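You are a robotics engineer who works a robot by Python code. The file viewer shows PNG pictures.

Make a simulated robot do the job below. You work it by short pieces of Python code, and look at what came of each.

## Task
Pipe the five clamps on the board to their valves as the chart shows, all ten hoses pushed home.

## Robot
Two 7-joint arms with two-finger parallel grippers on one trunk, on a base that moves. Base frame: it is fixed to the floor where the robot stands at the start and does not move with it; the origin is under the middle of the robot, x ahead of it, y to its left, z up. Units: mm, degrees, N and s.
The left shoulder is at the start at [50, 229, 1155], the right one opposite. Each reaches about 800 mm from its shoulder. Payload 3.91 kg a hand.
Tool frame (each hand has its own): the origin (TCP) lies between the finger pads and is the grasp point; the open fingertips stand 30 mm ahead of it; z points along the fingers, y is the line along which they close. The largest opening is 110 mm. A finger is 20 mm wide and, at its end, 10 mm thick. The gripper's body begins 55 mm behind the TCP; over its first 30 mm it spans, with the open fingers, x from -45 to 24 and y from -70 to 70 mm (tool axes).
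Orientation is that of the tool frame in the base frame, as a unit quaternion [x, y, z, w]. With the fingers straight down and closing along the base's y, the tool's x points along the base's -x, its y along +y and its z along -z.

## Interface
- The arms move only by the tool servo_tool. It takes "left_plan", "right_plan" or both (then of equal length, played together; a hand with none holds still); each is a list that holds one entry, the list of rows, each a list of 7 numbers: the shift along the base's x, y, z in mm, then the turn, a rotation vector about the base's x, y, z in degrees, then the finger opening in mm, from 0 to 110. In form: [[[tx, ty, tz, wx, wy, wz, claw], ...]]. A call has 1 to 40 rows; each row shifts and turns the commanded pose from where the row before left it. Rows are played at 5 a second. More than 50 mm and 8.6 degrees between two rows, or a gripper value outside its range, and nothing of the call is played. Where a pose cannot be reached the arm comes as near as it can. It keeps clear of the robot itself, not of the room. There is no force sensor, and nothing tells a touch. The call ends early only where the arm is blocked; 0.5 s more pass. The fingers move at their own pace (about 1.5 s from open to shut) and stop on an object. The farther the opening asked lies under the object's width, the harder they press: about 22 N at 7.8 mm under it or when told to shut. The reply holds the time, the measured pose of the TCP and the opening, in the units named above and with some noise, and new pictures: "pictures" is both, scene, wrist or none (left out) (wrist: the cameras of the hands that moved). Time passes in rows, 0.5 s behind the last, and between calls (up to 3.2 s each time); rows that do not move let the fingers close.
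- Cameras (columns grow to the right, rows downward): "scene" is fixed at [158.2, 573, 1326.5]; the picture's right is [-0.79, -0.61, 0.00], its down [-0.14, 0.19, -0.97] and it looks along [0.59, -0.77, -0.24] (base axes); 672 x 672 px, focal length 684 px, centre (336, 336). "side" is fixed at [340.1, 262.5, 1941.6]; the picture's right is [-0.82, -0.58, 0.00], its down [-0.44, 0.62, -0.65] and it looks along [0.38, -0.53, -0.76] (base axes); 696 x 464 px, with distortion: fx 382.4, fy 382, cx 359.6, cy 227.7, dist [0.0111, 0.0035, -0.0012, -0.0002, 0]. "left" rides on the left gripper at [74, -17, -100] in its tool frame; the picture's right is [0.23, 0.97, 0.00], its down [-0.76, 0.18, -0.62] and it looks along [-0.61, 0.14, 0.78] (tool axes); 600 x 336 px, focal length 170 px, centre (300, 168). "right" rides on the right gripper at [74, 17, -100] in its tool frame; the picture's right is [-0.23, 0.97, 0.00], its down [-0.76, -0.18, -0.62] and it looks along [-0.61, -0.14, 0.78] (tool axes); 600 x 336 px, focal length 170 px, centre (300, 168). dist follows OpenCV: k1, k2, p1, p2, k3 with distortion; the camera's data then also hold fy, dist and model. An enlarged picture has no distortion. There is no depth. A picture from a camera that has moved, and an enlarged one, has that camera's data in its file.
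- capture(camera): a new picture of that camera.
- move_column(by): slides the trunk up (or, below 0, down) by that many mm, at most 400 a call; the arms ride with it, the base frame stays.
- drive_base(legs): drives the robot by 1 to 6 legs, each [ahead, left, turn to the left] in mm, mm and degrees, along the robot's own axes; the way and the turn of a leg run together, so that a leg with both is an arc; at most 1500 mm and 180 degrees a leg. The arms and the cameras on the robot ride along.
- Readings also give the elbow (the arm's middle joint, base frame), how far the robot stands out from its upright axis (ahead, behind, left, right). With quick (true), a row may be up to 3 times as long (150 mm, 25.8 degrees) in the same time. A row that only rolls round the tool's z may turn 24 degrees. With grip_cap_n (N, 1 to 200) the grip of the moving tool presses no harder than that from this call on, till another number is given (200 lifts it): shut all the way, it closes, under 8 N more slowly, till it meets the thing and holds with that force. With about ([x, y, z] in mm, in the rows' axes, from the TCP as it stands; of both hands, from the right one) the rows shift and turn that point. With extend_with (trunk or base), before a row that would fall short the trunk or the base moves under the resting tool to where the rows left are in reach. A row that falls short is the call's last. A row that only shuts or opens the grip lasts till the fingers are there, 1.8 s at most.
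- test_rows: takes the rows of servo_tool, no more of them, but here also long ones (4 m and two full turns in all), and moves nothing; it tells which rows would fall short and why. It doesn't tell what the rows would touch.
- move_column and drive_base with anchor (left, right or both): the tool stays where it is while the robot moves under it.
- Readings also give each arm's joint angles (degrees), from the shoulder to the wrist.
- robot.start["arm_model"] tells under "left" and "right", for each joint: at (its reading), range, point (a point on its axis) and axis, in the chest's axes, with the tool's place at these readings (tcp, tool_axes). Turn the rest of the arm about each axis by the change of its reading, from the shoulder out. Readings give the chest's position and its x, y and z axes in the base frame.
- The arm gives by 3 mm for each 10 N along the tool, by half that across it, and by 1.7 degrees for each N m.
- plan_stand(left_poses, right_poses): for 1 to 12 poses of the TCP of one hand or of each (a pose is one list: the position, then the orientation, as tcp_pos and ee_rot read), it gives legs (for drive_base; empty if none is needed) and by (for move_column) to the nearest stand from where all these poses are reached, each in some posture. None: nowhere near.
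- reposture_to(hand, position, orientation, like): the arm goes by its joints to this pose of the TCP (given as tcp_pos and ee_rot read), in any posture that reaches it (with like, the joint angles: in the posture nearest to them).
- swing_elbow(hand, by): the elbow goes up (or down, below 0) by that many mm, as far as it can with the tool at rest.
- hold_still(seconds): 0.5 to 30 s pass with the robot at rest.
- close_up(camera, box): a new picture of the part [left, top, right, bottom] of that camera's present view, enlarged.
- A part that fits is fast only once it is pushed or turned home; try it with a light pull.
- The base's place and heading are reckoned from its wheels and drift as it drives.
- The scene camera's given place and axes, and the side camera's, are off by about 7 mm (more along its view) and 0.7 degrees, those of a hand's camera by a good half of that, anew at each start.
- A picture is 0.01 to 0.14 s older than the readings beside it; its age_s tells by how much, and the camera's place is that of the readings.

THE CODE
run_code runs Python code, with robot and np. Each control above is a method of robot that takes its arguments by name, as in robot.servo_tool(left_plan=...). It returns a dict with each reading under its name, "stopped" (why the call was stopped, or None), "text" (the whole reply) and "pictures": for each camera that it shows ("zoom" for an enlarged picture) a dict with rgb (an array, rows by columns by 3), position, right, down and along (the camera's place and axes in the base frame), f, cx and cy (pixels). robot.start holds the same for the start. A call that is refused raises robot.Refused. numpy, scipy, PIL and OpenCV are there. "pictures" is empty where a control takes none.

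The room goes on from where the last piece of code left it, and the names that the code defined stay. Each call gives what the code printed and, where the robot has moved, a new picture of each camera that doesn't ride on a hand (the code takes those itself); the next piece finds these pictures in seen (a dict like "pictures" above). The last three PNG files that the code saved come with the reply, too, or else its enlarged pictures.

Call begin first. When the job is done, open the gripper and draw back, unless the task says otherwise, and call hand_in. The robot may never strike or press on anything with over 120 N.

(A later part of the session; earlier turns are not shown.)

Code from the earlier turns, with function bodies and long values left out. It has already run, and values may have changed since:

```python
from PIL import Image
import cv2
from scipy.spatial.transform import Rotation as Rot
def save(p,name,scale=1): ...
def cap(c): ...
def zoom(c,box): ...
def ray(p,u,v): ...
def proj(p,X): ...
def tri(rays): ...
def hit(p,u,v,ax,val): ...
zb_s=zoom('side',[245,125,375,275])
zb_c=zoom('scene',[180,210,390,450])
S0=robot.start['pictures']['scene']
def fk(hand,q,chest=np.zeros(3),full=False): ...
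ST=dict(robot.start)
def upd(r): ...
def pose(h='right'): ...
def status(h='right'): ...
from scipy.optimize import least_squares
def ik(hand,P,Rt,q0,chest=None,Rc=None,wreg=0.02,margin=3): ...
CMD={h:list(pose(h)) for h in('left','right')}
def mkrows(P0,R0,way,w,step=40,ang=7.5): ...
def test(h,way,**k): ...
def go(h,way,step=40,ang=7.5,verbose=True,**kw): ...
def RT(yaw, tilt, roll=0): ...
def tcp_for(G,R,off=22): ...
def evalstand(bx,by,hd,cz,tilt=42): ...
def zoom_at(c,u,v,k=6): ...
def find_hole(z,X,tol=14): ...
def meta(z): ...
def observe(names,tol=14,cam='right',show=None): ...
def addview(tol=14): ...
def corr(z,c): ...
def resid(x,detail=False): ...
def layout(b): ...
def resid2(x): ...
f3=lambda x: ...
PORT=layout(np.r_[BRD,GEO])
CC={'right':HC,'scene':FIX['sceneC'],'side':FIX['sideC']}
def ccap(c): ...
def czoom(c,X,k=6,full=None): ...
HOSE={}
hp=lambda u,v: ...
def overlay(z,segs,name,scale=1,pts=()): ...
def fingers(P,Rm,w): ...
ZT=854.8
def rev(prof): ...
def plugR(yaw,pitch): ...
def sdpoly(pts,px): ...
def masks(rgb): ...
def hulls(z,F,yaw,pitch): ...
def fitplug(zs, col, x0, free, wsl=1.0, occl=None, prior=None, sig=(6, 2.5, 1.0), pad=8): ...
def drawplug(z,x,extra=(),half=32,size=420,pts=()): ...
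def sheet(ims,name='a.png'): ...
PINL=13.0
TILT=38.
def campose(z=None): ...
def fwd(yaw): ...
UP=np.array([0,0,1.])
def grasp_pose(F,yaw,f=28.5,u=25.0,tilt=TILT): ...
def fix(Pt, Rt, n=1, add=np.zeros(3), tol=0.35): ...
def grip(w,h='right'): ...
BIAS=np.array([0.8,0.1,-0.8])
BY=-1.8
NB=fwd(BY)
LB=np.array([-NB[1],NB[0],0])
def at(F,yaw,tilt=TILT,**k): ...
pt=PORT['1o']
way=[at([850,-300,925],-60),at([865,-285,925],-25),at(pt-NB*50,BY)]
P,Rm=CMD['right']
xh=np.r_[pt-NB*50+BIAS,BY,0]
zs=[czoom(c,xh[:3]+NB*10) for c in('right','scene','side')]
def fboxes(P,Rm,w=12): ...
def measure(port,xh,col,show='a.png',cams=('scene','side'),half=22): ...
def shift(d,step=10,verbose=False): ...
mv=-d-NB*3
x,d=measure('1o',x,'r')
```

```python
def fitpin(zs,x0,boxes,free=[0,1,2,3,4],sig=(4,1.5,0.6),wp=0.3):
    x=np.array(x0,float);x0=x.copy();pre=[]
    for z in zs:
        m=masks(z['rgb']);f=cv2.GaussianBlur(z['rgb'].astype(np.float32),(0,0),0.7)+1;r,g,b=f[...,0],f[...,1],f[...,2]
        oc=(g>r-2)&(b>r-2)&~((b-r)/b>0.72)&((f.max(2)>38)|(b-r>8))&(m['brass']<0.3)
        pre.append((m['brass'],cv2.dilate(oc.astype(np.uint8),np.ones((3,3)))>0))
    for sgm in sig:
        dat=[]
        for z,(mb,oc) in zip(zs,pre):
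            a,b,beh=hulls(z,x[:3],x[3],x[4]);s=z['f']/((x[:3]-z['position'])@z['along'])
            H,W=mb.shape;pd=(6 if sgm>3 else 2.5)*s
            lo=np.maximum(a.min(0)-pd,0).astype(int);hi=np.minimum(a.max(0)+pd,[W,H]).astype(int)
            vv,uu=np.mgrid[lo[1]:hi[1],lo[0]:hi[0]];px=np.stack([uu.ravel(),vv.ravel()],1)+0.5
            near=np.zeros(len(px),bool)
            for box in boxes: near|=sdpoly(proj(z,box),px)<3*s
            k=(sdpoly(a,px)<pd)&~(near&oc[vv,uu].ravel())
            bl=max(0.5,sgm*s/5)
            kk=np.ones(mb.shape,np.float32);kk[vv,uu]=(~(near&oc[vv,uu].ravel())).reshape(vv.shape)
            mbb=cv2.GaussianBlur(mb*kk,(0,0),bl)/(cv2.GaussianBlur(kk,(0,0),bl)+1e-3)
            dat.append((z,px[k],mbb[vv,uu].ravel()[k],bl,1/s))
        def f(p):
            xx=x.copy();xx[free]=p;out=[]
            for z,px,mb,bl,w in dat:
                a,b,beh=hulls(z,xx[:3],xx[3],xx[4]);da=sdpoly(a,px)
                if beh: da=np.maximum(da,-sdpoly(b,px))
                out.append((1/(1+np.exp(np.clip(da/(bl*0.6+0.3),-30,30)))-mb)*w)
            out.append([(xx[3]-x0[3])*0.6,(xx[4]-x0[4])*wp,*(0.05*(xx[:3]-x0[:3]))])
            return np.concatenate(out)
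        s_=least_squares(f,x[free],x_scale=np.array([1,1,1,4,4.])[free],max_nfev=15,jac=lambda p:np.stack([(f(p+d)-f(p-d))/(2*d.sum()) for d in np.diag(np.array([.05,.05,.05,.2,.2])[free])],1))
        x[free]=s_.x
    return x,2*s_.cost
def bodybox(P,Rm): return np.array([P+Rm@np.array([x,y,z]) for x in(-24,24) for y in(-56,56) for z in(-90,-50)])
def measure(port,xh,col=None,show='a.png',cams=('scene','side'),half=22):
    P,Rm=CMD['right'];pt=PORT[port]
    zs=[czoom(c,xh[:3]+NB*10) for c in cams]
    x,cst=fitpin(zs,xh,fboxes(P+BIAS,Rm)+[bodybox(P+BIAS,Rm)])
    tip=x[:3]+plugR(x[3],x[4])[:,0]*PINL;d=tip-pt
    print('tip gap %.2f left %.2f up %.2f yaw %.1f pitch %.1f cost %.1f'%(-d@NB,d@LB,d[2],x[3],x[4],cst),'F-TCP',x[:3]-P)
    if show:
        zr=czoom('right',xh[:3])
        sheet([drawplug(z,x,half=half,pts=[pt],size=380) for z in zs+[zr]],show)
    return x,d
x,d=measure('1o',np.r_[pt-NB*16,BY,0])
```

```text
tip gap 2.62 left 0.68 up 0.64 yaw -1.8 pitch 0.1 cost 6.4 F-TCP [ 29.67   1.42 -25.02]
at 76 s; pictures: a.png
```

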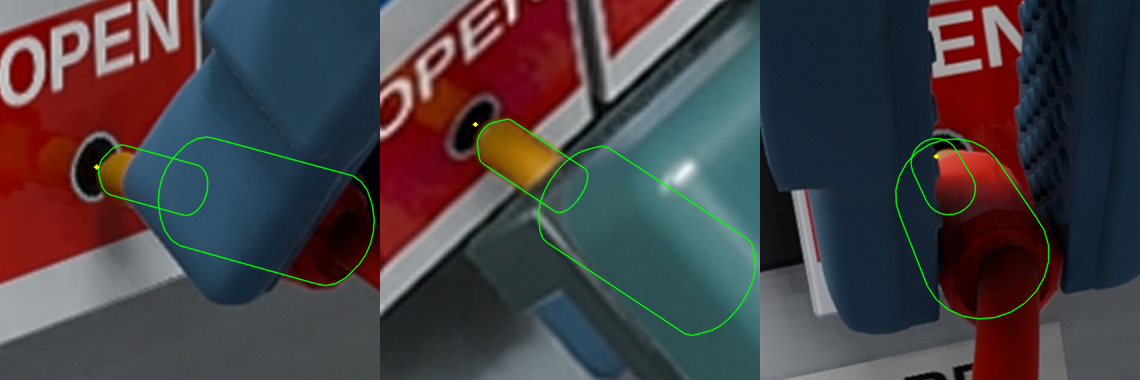

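```python
def crop(z,X,half=25,size=300,segs=(),pts=()):
    s=z['f']/((X-z['position'])@z['along']);c=proj(z,X);k=size/(2*half*s)
    M=np.array([[k,0,size/2-k*(c[0]-.5)-.5],[0,k,size/2-k*(c[1]-.5)-.5]])
    im=cv2.warpAffine(z['rgb'],M,(size,size),flags=cv2.INTER_CUBIC);T=lambda p:np.round(((p-c)*k+size/2-.5)*16).astype(np.int32)
    for sg in segs: cv2.polylines(im,[T(proj(z,np.array(sg)))],False,(0,255,0),1,cv2.LINE_AA,4)
    for Y in pts: cv2.circle(im,tuple(T(proj(z,Y)).tolist()),24,(255,255,0),-1,cv2.LINE_AA,4)
    return im[::-1,::-1].copy() if z.get('cam')=='right' else im
shift(-LB*0.2-UP*0.1)
rowsA=[];rowsB=[];C0=CMD['right'][0].copy()
for stp in (6,5,4.6,3):
    shift(NB*stp,step=3)
    P,Rm=campose();print('cmd adv',(CMD['right'][0]-C0)@NB,'read',pose()[0]-CMD['right'][0],'cam',P-CMD['right'][0],np.degrees(Rot.from_matrix(Rm@CMD['right'][1].T).as_rotvec()),ST['right_width'])
    rowsA.append(crop(czoom('scene',pt),pt-NB*10));rowsB.append(crop(czoom('side',pt),pt-NB*10))
Image.fromarray(np.concatenate([np.concatenate(rowsA,1),np.concatenate(rowsB,1)],0)).save('a.png')
```

```text
cmd adv 6.000000000000026 read [ 0.53  0.63 -0.99] cam [ 0.44  1.25 -0.85] [ 0.15 -0.11  0.18] 11.8
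cmd adv 11.000000000000066 read [ 0.03  0.79 -0.19] cam [-1.47  0.92 -0.89] [0.19 0.09 0.18] 11.8
cmd adv 15.600000000000065 read [-3.26  1.14 -0.29] cam [-4.1   1.75  0.6 ] [0.16 0.29 0.42] 11.8
cmd adv 18.60000000000002 read [-2.26  0.73 -0.69] cam [-3.48  2.   -0.34] [0.24 0.2  0.28] 11.8
at 79 s; pictures: scene, side, a.png
```

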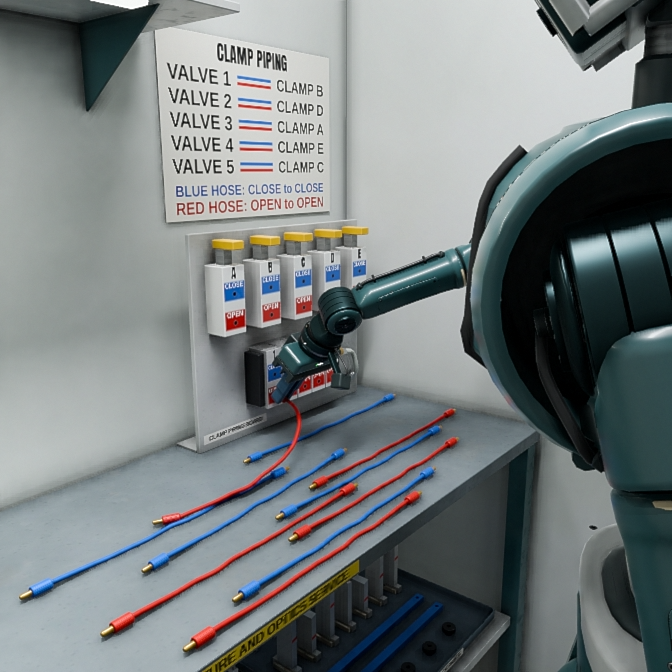

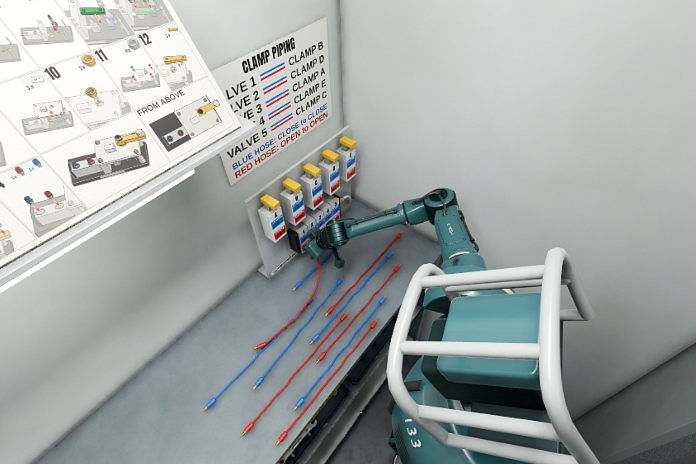

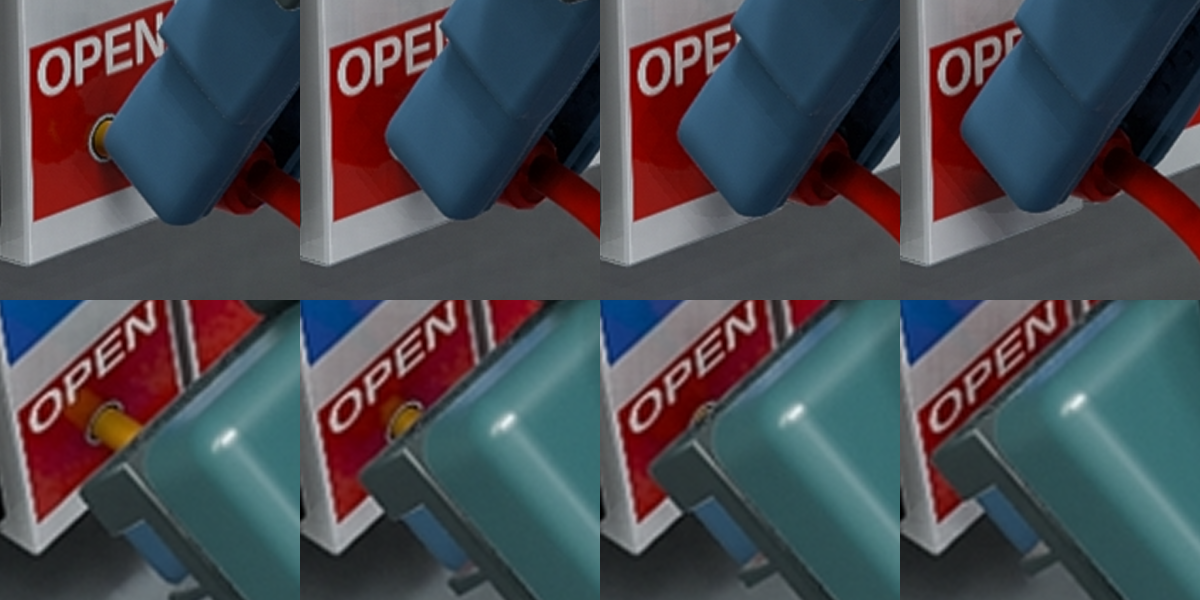

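```python
def snap_hand(Pref=None):
    P,Rm=CMD['right'] if Pref is None else Pref
    X=P+Rm@np.array([0,19,5.]);return czoom('scene',X),X
def track(z0,X,z1,half=7):
    s=z0['f']/((X-z0['position'])@z0['along']);h=int(half*s);c=np.round(proj(z0,X)).astype(int)
    g=lambda z:cv2.GaussianBlur(z['rgb'].astype(np.float32),(0,0),1.0)
    T=g(z0)[c[1]-h:c[1]+h,c[0]-h:c[0]+h]
    off=np.array([z1['cx']-z0['cx'],z1['cy']-z0['cy']])
    c1=np.round(c+off).astype(int);r=int(24*s);G=g(z1);x0,y0=max(0,c1[0]-h-r),max(0,c1[1]-h-r//2)
    M=cv2.matchTemplate(G[y0:c1[1]+h+r//2,x0:c1[0]+h+r],T,cv2.TM_SQDIFF);j,i=np.unravel_index(M.argmin(),M.shape)
    sub=lambda a,b,c:(a-c)/(2*(a-2*b+c)) 
    if not(0<i<M.shape[1]-1 and 0<j<M.shape[0]-1): return np.array([np.nan,np.nan])
    p=np.array([x0+i+h+sub(*M[j,i-1:i+2]),y0+j+h+sub(*M[j-1:j+2,i])])-(c+off)
    J=np.stack([proj(z0,X+NB)-proj(z0,X),proj(z0,X+UP)-proj(z0,X)],1)
    return np.linalg.solve(J,p)
z0,X0=snap_hand()
for stp in (2,-5,-2,2):
    shift(NB*stp,step=2)
    z1,_=snap_hand();print('cmd adv %.1f'%((CMD['right'][0]-C0)@NB),'moved',track(z0,X0,z1),'read',(pose()[0]-CMD['right'][0])@NB)
save(crop(z0,X0,half=7),'a.png')
```

```text
cmd adv 20.6 moved [0.11 0.01] read -3.9873607967094813
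cmd adv 15.6 moved [ 0.09 -0.  ] read 0.8095968153095531
cmd adv 13.6 moved [ 0.08 -0.01] read 2.8095968153095243
cmd adv 15.6 moved [ 0.07 -0.01] read 0.7096461592729572
at 81 s; pictures: scene, side, a.png
```

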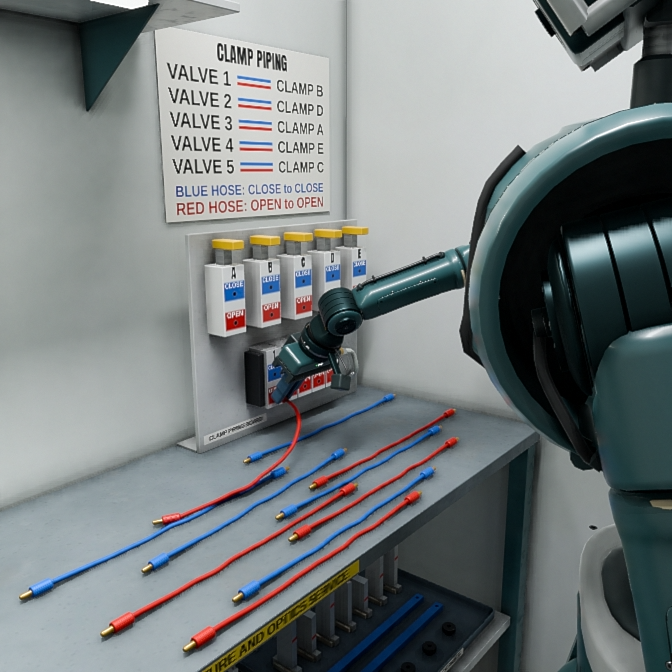

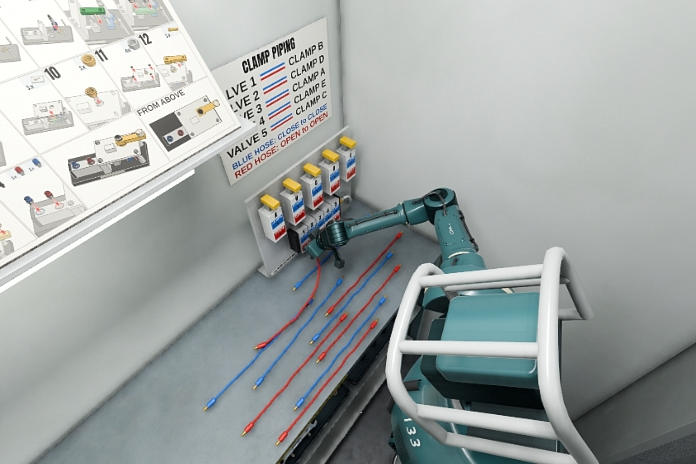

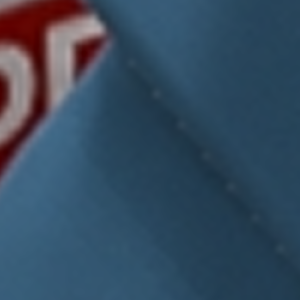

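```python
grip(28)
P,Rm=CMD['right']
go('right',[(P-Rm[:,2]*25+UP*10,Rm,None,12),(P-NB*70+UP*80,Rm)],step=25)
def seated(port,col,show='a.png',cams=('scene','side','right')):
    pt=PORT[port];zs=[czoom(c,pt-NB*10) for c in cams]
    x=np.r_[pt,BY,0]
    ims=[drawplug(z,x,half=30,size=360) for z in zs]
    if show: sheet(ims,show)
    return zs
zs=seated('1o','r')
sheet([crop(z,pt-NB*10,half=25,size=360) for z in zs],'b.png')
```

```text
right at [ 846.6 -275.4 1028.1] err [ 1.9  -0.06 -0.59] [ 0.02  0.08 -0.01] w 27.8 J [ 59.7  88.5 -73.9 116.5  48.  -56.8  65.1] elb [ 522.6 -478.8 1244.8]
at 83 s; pictures: scene, side, a.png, b.png
```

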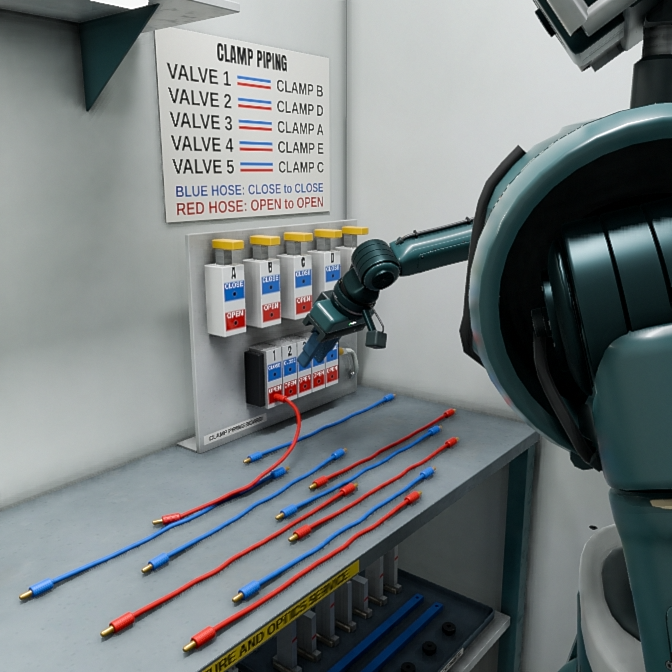

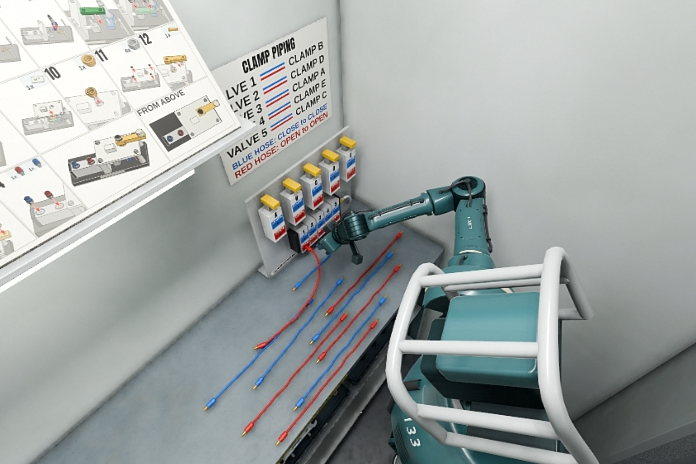

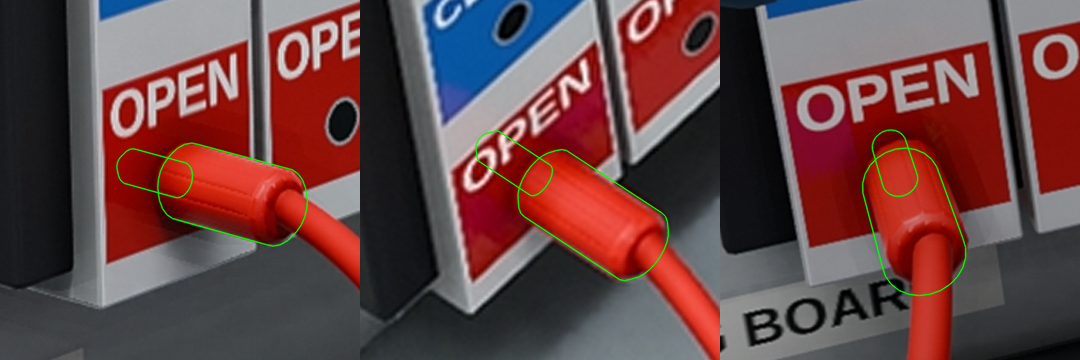

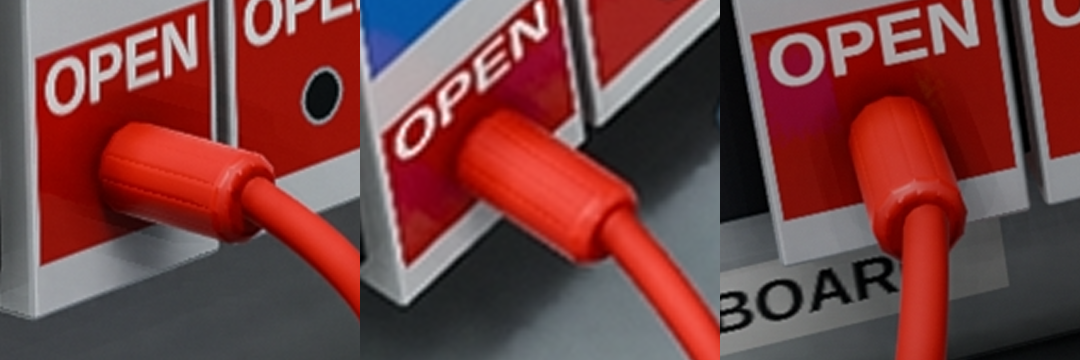

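```python
go('right',[([760,-330,1130],RT(-20,10))])
def locate(F,yaw,col,cams=('scene','side'),free=[0,1,3],pitch=0):
    F=np.array([F[0],F[1],F[2] if len(F)>2 else ZT],float)
    zs=[czoom(c,F-fwd(yaw)*5) for c in cams]
    x,cst=fitplug(zs,col,[*F,yaw,pitch],free)
    return x,cst,zs
LOC={};ims=[]
for k,i in [('b1',0),('b1',1),('b3',1),('r2',1),('b4',1),('r3',1),('r4',1),('b5',1),('r5',1)]:
    F=HOSE[k][i]+[0,13 if i else -13,0]
    cams=('scene','side','right') if k in('b1','b3','r2','b4') and i==1 else ('scene','side')
    x,cst,zs=locate(F[:2],-90 if i else 90,k[0],('scene','side'))
    LOC[k,i]=x;print(k,i,x,round(cst,1));ims.append(np.concatenate([drawplug(z,x,size=150,half=28) for z in zs[:2]],0))
sheet(ims)
```

```text
right at [ 765.1 -329.  1129.1] err [ 5.1  1.  -0.9] [ 0.03  0.09 -0.  ] w 27.8 J [ 70.   95.1 -59.2 113.4  87.4 -94.1  58.9] elb [ 492.5 -492.9 1262.9]
b1 0 [ 900.46 -162.63  854.8    89.28    0.  ] 32.5
b1 1 [ 889.05 -574.97  854.8   -91.39    0.  ] 311.4
b3 1 [ 797.72 -278.01  854.8   -87.47    0.  ] 23.7
r2 1 [ 743.36 -565.99  854.8   -91.32    0.  ] 8.0
b4 1 [ 721.62 -468.13  854.8   -92.28    0.  ] 26.4
r3 1 [ 706.   -181.26  854.8   -90.89    0.  ] 11.1
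r4 1 [ 669.68 -435.41  854.8   -91.17    0.  ] 8.6
b5 1 [ 641.36 -302.52  854.8   -91.28    0.  ] 18.9
r5 1 [ 616.16 -216.21  854.8   -91.48    0.  ] 11.5
at 85 s; pictures: scene, side, a.png
```

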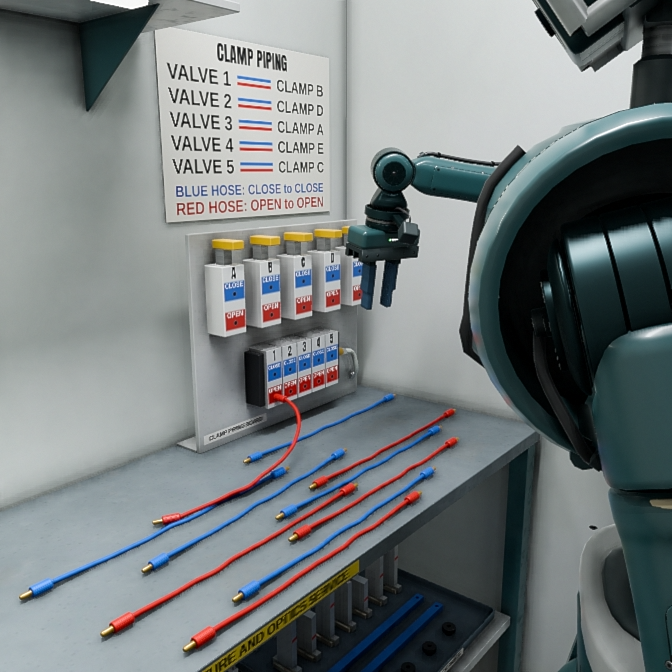

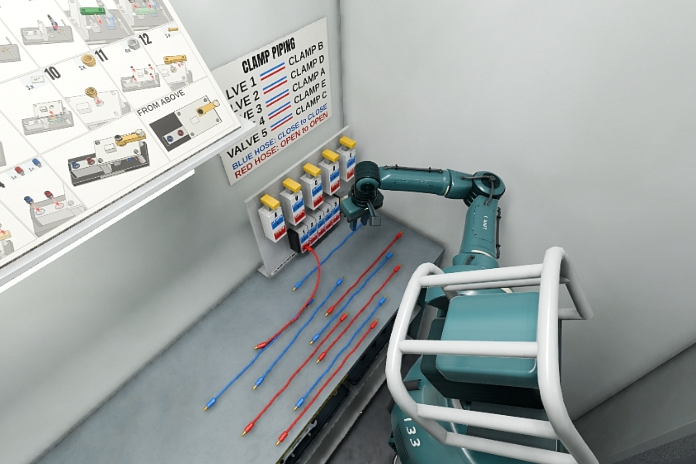

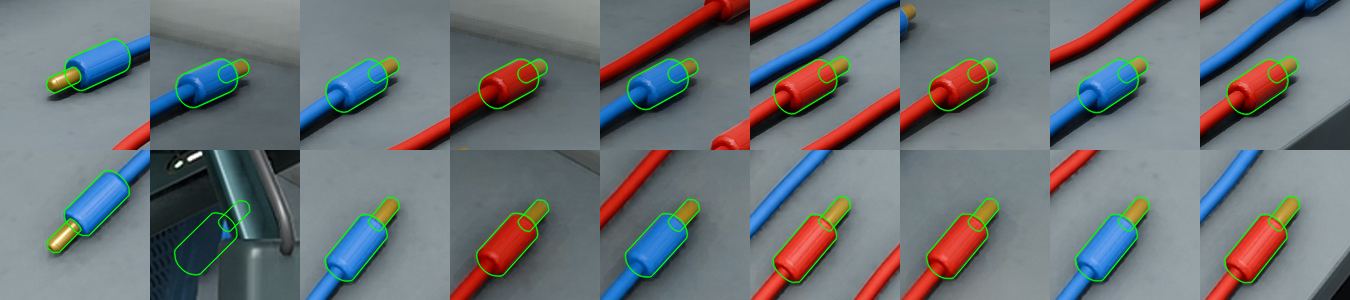

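```python
c=np.array([900.3,-174.6,ZT])
def atc(c,yaw,**k): return at(np.array(c,float)+16.5*fwd(yaw)-BIAS,yaw,**k)
Pg,Rg=atc(c,-72)
way=[([830,-200,1020],RT(-55,30),34),(Pg+UP*60,Rg),(Pg+UP*20,Rg,None,15)]
Pe,Re=atc([880,45,ZT+3],-55)
test('right',way+[(Pg,Rg),(Pe,Re)])
go('right',way)
sheet([crop(czoom(k,c,k=4 if k=='right' else 6),c+UP*8,half=45,size=360) for k in('right','scene')])
```

```text
every row is in reach
right at [ 896.3 -163.9  900.5] err [ 0.51 -0.61 -0.1 ] [ 0.1  -0.2  -0.11] w 33.6 J [ 60.5  34.6 -76.7  66.1  38.2 -98.6 125.1] elb [ 664.5 -267.7 1126.3]
at 88 s; pictures: scene, side, a.png
```

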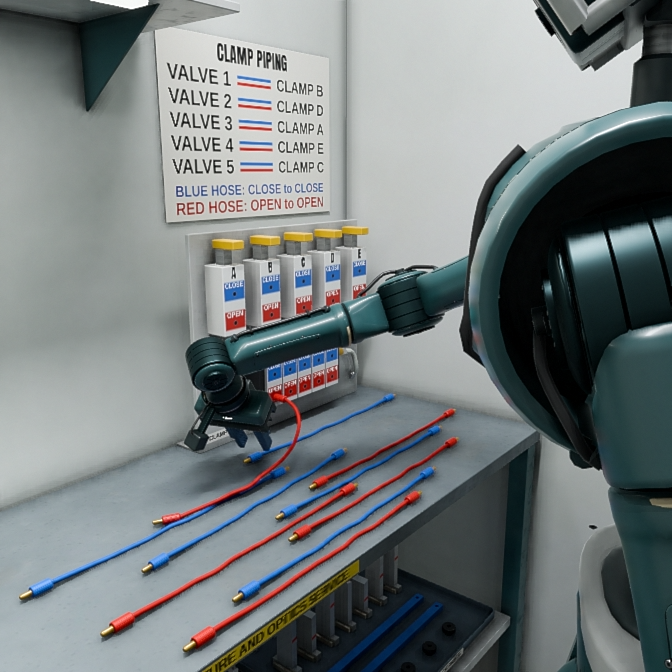

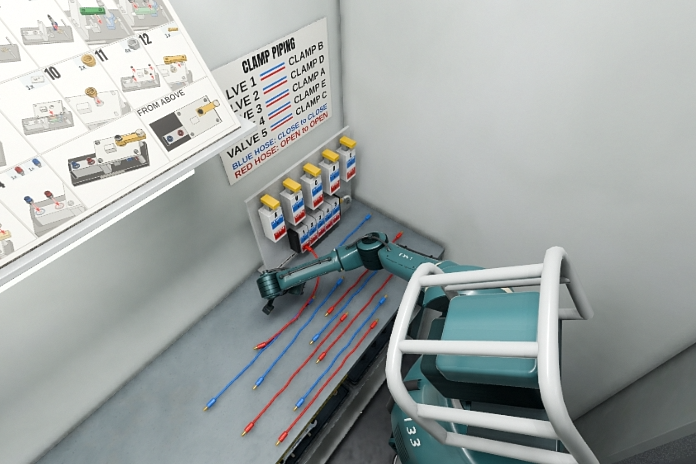

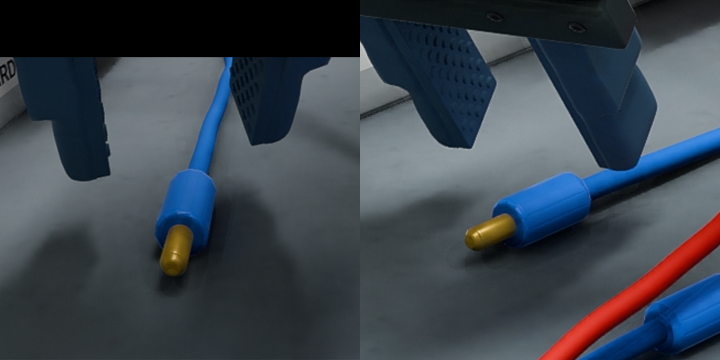

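```python
go('right',[(Pg,Rg)],step=10,verbose=False);print(grip(0))
Pe,Re=atc([880,45,ZT],-60)
go('right',[(Pg+UP*6,Rg),(Pe+UP*6,Re),(Pe+UP*0.5,Re,None,6)],step=22)
grip(30)
go('right',[(Pe+UP*50,Re),([800,-120,1060],RT(-40,30))],step=30)
```

```text
11.7
right at [873.8  55.9 880.3] err [ 0.6   0.61 -0.8 ] [-0.03 -0.02 -0.07] w 11.7 J [ 64.1  -3.9 -80.2  29.3  33.1 -91.  119.7] elb [ 635.8  -61.9 1125.3]
right at [ 800.8 -118.6 1059. ] err [ 0.8  1.4 -1. ] [-0.08  0.06  0.14] w 29.5 J [  74.9   52.4  -78.   113.7   54.6 -108.   115.2] elb [ 660.5 -349.  1207.4]
at 95 s; pictures: scene, side
```

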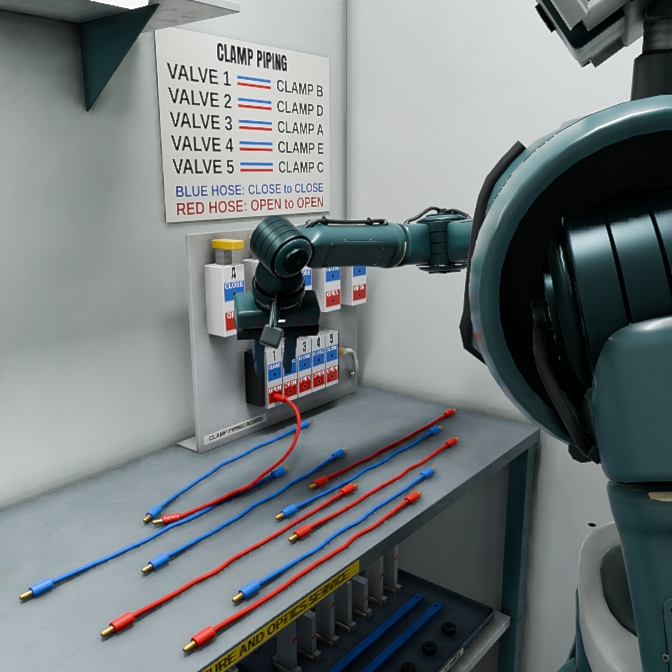

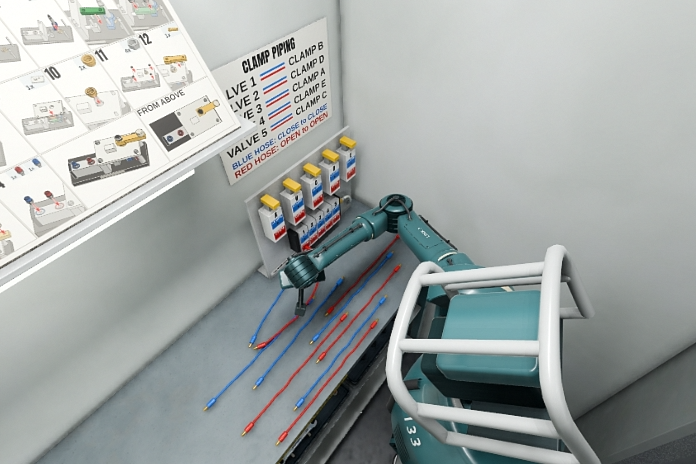

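```python
go('right',[([780,-330,1060],RT(0,30))])
Sc=corr(seen['scene'],CC['scene'])
g=hit(Sc,305,424,2,ZT);print(g)
x,cst,zs=locate([892,-358],-90,'b',('scene','right'));print(x,cst)
sheet([drawplug(z,x,size=360,half=50) for z in zs])
def upright(z,scale=1.6): return cv2.resize(z['rgb'][::-1,::-1][100:].copy(),None,fx=scale,fy=scale,interpolation=cv2.INTER_CUBIC)
save(upright(ccap('right')),'b.png')
```

```text
right at [ 781.  -328.4 1060.9] err [1.  1.6 0.9] [ 0.03 -0.13 -0.11] w 29.5 J [ 70.6 104.3 -80.  123.7  66.5 -58.4  48.8] elb [ 445.8 -503.1 1278.2]
[ 931.82 -342.33  854.8 ]
[ 895.12 -337.67  854.8   -72.52    0.  ] 549.8648335321661
at 98 s; pictures: scene, side, a.png, b.png
```

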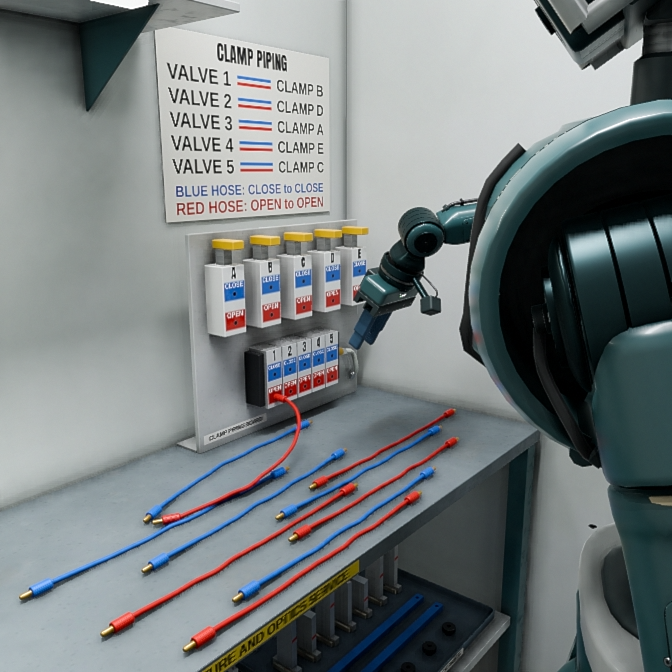

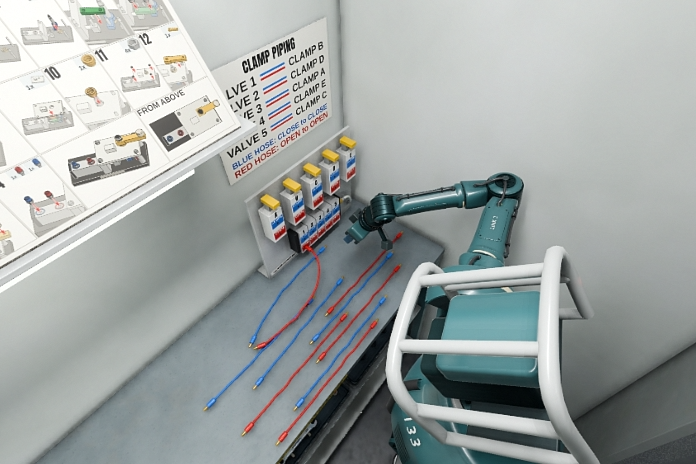

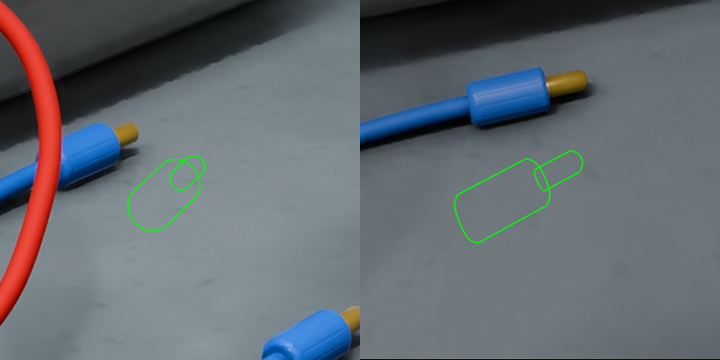

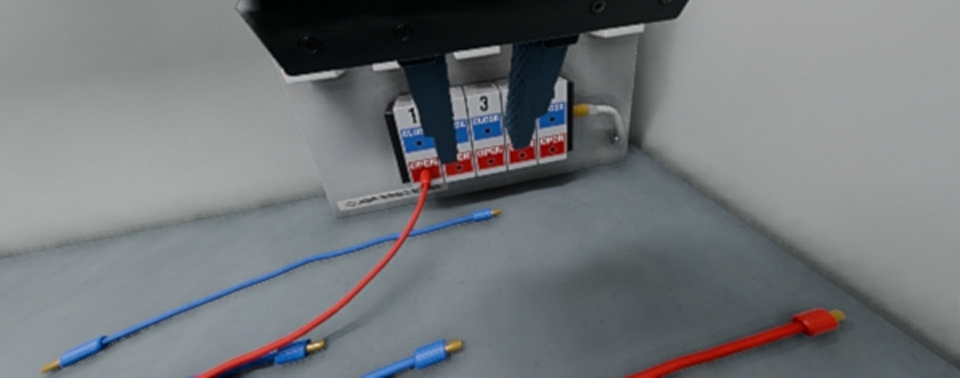

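```python
def topview(name='a.png',cam='side',xr=(590,1010),yr=(-620,320),sc=1.25,z=None,zz=853):
    if z is None:
        box={'side':[160,205,470,460],'scene':[0,330,480,672]}[cam]
        z=corr(zoom(cam,box),CC[cam])
    ys=np.arange(yr[1],yr[0],-1/sc);xs=np.arange(xr[1],xr[0],-1/sc)
    Y,X=np.meshgrid(ys,xs);uv=proj(z,np.stack([X,Y,np.full_like(X,zz)],-1)).astype(np.float32)-0.5
    im=cv2.remap(z['rgb'],uv[...,0],uv[...,1],cv2.INTER_CUBIC).copy()
    for y in range(int(np.ceil(yr[0]/100))*100,yr[1],100):
        u=int((yr[1]-y)*sc);im[::4,min(u,im.shape[1]-1)]=(255,255,255);cv2.putText(im,str(y),(u+2,12),0,0.42,(255,255,0),1)
    for x in range(int(np.ceil(xr[0]/100))*100,xr[1],100):
        v=int((xr[1]-x)*sc);im[min(v,im.shape[0]-1),::4]=(255,255,255);cv2.putText(im,str(x),(2,v-2),0,0.42,(255,255,0),1)
    if name: save(im,name)
    return im
topview('a.png')
x,cst,zs=locate([872,55],115,'b');print(x,cst)
sheet([drawplug(z,x,size=300,half=45) for z in zs],'b.png')
```

```text
[875.81  58.02 854.8  110.51   0.  ] 34.83064827296234
at 98 s; pictures: a.png, b.png
```

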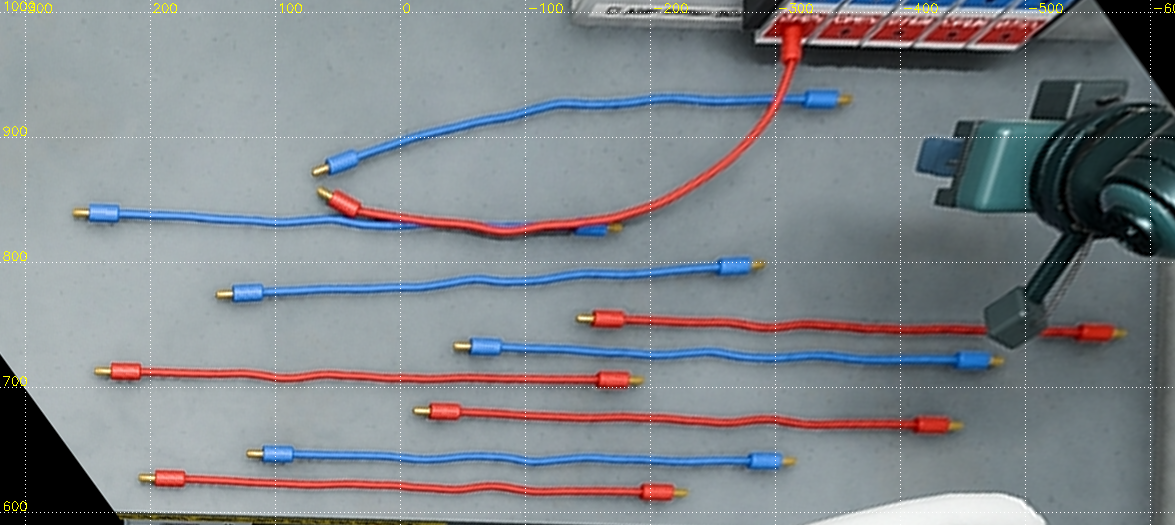

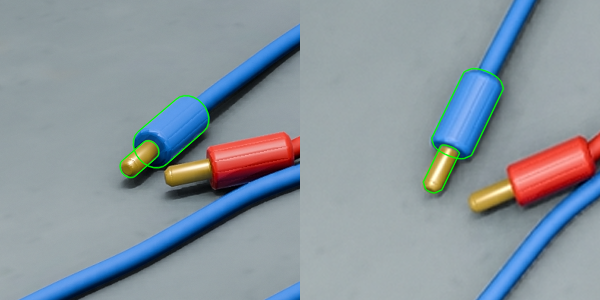

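```python
c=x[:3]-12*fwd(x[3])
Pg,Rg=atc(c,102)
Pe,Re=atc([875,190,ZT],80)
way=[([790,-150,1040],RT(45,35),27),([850,0,980],RT(90,38)),(Pg+UP*50,Rg),(Pg+UP*20,Rg,None,15)]
test('right',way+[(Pg,Rg),(Pe,Re)])
go('right',way)
sheet([crop(czoom(k,c,k=4 if k=='right' else 6),c+UP*8,half=45,size=360) for k in('right','scene')])
```

```text
every row is in reach
right at [882.9  34.2 900. ] err [ 1.19 -0.74 -0.6 ] [ 0.2  -0.18  0.04] w 26.6 J [ 63.7  31.3 -77.9  50.5 112.6 -60.7 -78. ] elb [ 672.7 -247.7 1135. ]
at 102 s; pictures: scene, side, a.png
```

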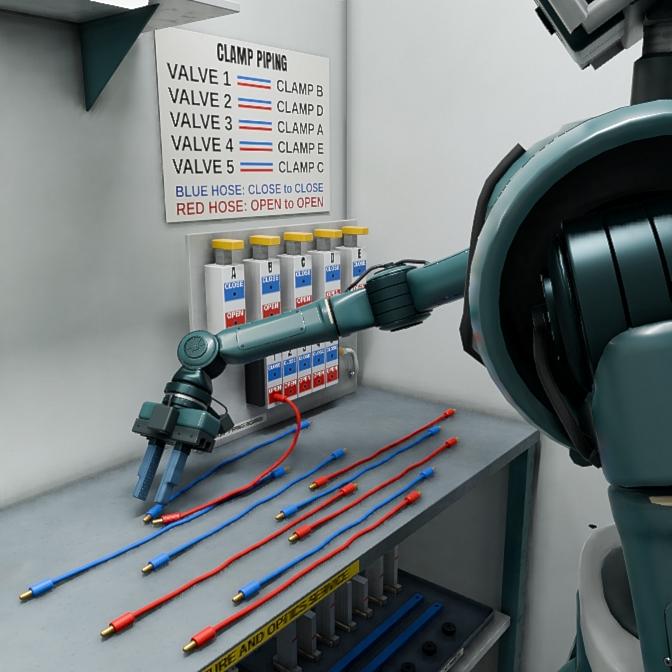

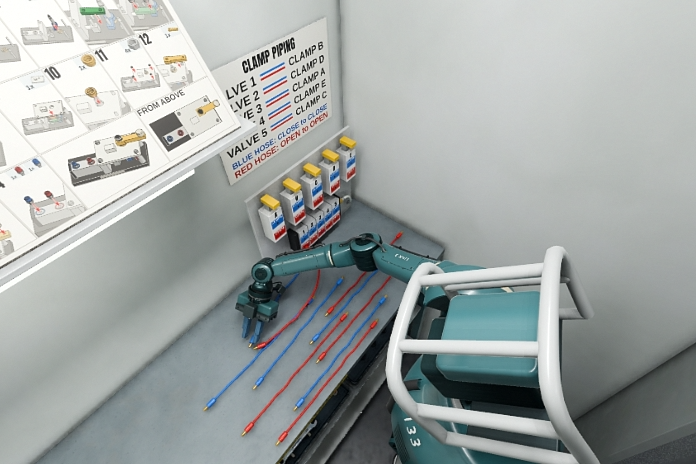

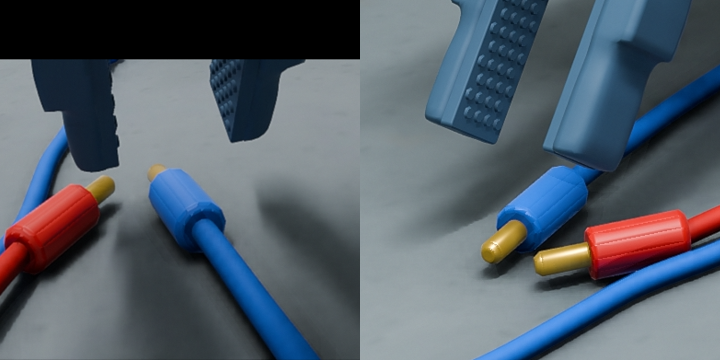

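```python
Pg2=Pg+np.array([3.5,-1,0])
go('right',[(Pg2+UP*18,Rg),(Pg2,Rg)],step=10);print(grip(0))
Pe,Re=atc([885,190,ZT],84)
go('right',[(Pg2+UP*10+[5,0,0],Rg),(Pe+UP*8,Re),(Pe+UP*0.5,Re,None,6)],step=20)
grip(28)
go('right',[(Pe+UP*50,Re),([800,-100,1060],RT(45,35)),([760,-380,1060],RT(0,30))],step=35)
topview('a.png');
```

```text
right at [885.5  34.9 880.8] err [0.29 0.96 0.2 ] [ 0.2  -0.18  0.04] w 26.6 J [ 62.1  28.6 -77.   45.2 112.8 -60.8 -81.6] elb [ 671.5 -234.8 1126.8]
11.9
right at [885.5 180.1 880.9] err [ 2.55  2.13 -0.2 ] [0.44 0.01 0.18] w 11.8 J [ 64.9   9.5 -81.4  34.8 104.4 -44.9 -55.1] elb [ 666.5 -131.6 1128.1]
right at [ 762.3 -378.5 1060. ] err [2.3 1.5 0. ] [ 0.02 -0.02  0.36] w 27.5 J [ 85.8 112.9 -92.9 122.1  70.7 -57.8  35.4] elb [ 395.3 -510.  1261.8]
at 111 s; pictures: scene, side, a.png
```

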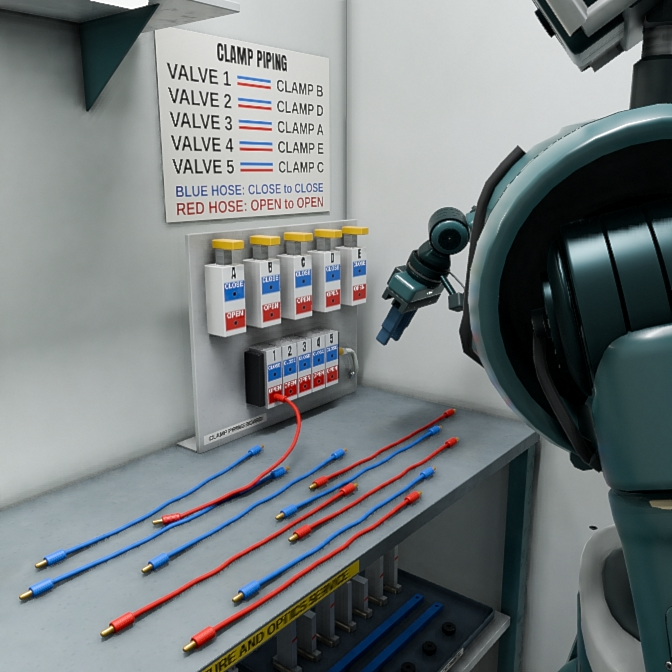

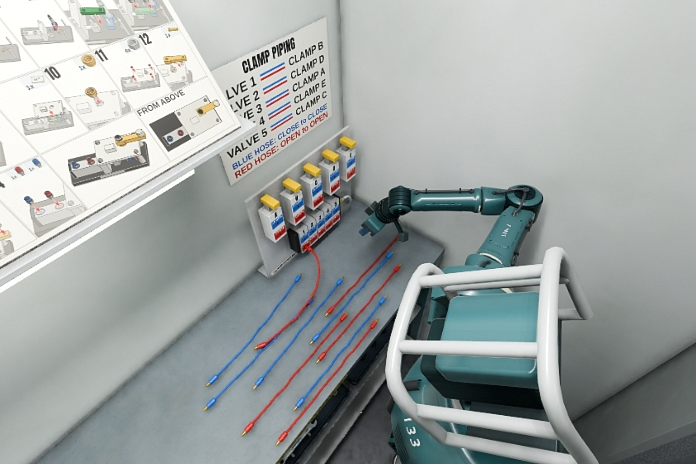

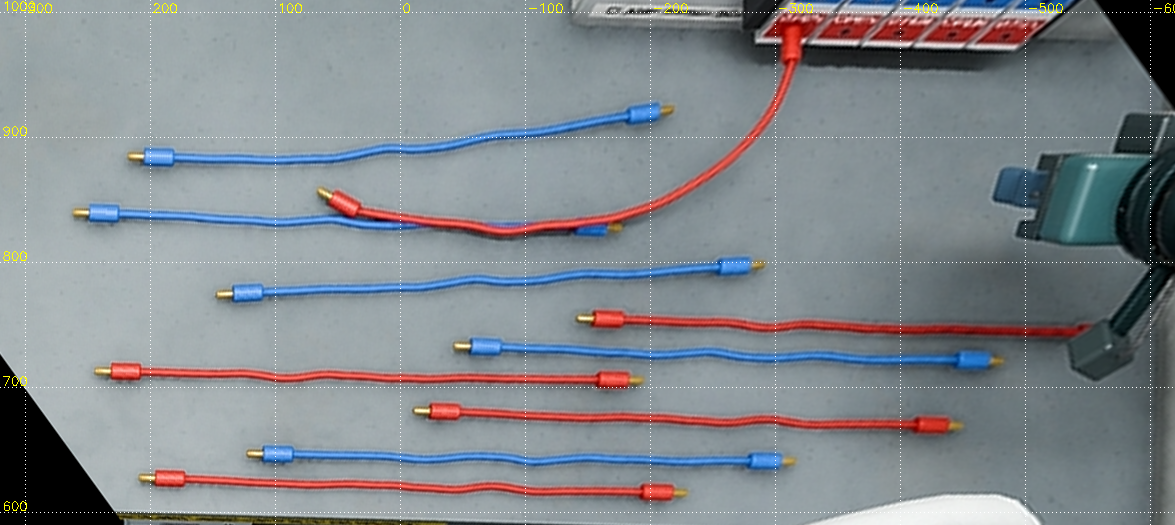

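```python
z=ccap('right');P,Rm=campose()
def toolhit(u,v,xv):
    o,d=ray(z,u,v);o=Rm.T@(o-P);d=Rm.T@d;return o+d*(xv-o[0])/d[0]
for uv in [(305,535),(347,452),(838,378),(905,470),(310,540),(900,482)]: print(uv,toolhit(uv[0]/2,uv[1]/2,24),toolhit(uv[0]/2,uv[1]/2,20))
zs_=corr(zb_s,CC['side']);zc_=corr(zb_c,CC['scene'])
print('plate top left front',tri([ray(zc_,68,68),ray(zs_,155,238)]))
print('plate bottom',hit(corr(S0,CC['scene']),199,452,2,848.3),hit(corr(S0,CC['scene']),358,387,2,848.3))
print('yellow A front corners',tri([ray(zc_,183,88),ray(zs_,236,249)]),tri([ray(zc_,220,86),ray(zs_,255,235)]))
x,cst,zs=locate([921,-207],-82,'b');print(x,cst)
zz=czoom('scene',P-Rm[:,2]*60,k=4)
bx=[[P+Rm@np.array([xx,yy,zv]) for xx,yy in[(24,70),(-45,70),(-45,-70),(24,-70),(24,70)]] for zv in(-55,-85)]
overlay(zz,bx,'a.png');
```

```text
(305, 535) [ 24.   -52.9  -74.48] [ 20.   -57.93 -72.55]
(347, 452) [ 24.   -55.75 -55.83] [ 20.   -60.98 -52.6 ]
(838, 378) [ 24.    54.56 -55.65] [ 20.    57.01 -52.41]
(905, 470) [ 24.    54.15 -74.96] [ 20.    56.57 -73.06]
(310, 540) [ 24.   -50.94 -75.55] [ 20.   -55.84 -73.69]
(900, 482) [ 24.    52.39 -76.64] [ 20.    54.68 -74.87]
plate top left front (array([ 990.55, -139.15, 1218.23]), [0.7, 0.7])
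plate bottom [1002.59 -144.4   848.3 ] [ 995.56 -602.86  848.3 ]
yellow A front corners (array([ 935.59, -176.34, 1206.97]), [2.6, 2.6]) (array([ 932.85, -199.91, 1206.64]), [0.6, 0.6])
[ 920.56 -205.65  854.8   -81.78    0.  ] 22.09452042919416
at 111 s; pictures: a.png
```

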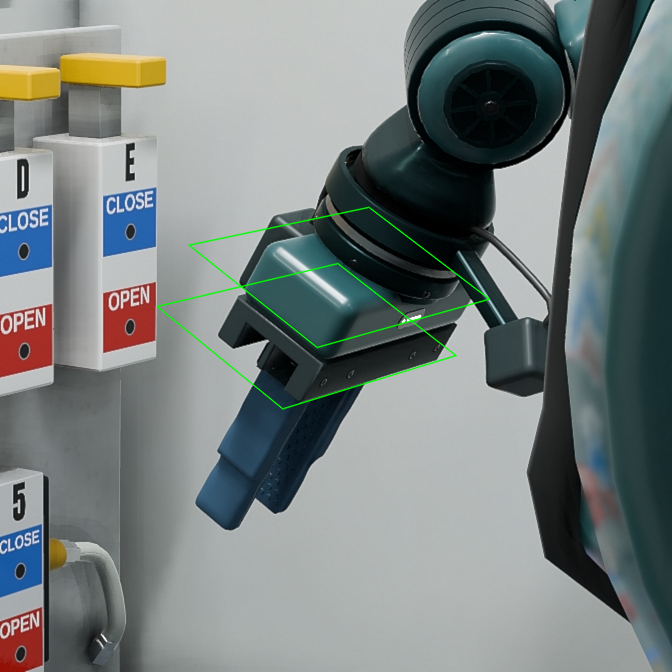

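```python
def pick(x,pre=(),w=27,lift=40,side=0.0,show=True,f=28.5):
    yaw=x[3];lat=np.array([-np.sin(np.radians(yaw)),np.cos(np.radians(yaw)),0])
    Pg,Rg=at(np.array([x[0],x[1],x[2]])-BIAS+lat*side,yaw,f=f)
    way=list(pre)+[(Pg+UP*55,Rg,w),(Pg+UP*18,Rg,None,18)]
    if pre: way[0]=(way[0][0],way[0][1],w)
    assert go('right',way)
    assert np.linalg.norm(pose()[0]-CMD['right'][0])<5
    ims=[crop(czoom('right',x[:3],k=4),x[:3]-12*fwd(yaw)+UP*6,half=40,size=280)]
    go('right',[(Pg,Rg)],step=9,verbose=False);print('down err',pose()[0]-Pg)
    wd=grip(0);print('width',wd)
    ims.append(crop(czoom('right',x[:3]),x[:3]-12*fwd(yaw),half=22,size=280))
    ims.append(crop(czoom('scene',x[:3]),x[:3]-12*fwd(yaw),half=30,size=280))
    if show: sheet(ims,'p.png')
    assert 10.5<wd<13.5
    go('right',[(Pg+UP*lift,Rg)],step=15,verbose=False)
FOFF=np.array([29.6,1.4,-25.2])
def front(port,via=(),gap=10,cams=('scene','side')):
    pt=PORT[port];R=RT(BY,TILT)
    P=pt-NB*(PINL+gap)-FOFF
    assert go('right',list(via)+[(P-NB*25,R),(P,R,None,12)],step=25,ang=6)
    upd(robot.hold_still(seconds=0.5))
    return measure(port,np.r_[pt-NB*(PINL+gap),BY,0],cams=cams)
pick(x,pre=[([800,-220,1040],RT(-45,35))])
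x,d=front('1c',via=[at([880,-235,955],-55),at([875,-270,965],-20)])
```

```text
right at [ 916.5 -176.2  895.8] err [ 0.81  1.35 -2.8 ] [-0.18  0.33 -0.02] w 27.5 J [ 70.7  29.5 -95.7  50.5  55.9 -91.8 130.3] elb [ 685.3 -235.5 1164.3]
down err [ 0.61  2.45 -0.5 ]
width 11.6
right at [ 892.7 -275.9  990.1] err [ 0.95  1.37 -0.25] [0.16 0.08 0.28] w 11.6 J [  82.8   80.2 -103.4  103.4   47.2  -48.4   66.1] elb [ 563.4 -457.4 1241.6]
tip gap 9.42 left 0.60 up -0.18 yaw -1.9 pitch 0.2 cost 1.2 F-TCP [ 30.2    2.   -25.42]
at 122 s; pictures: scene, side, p.png, a.png
```

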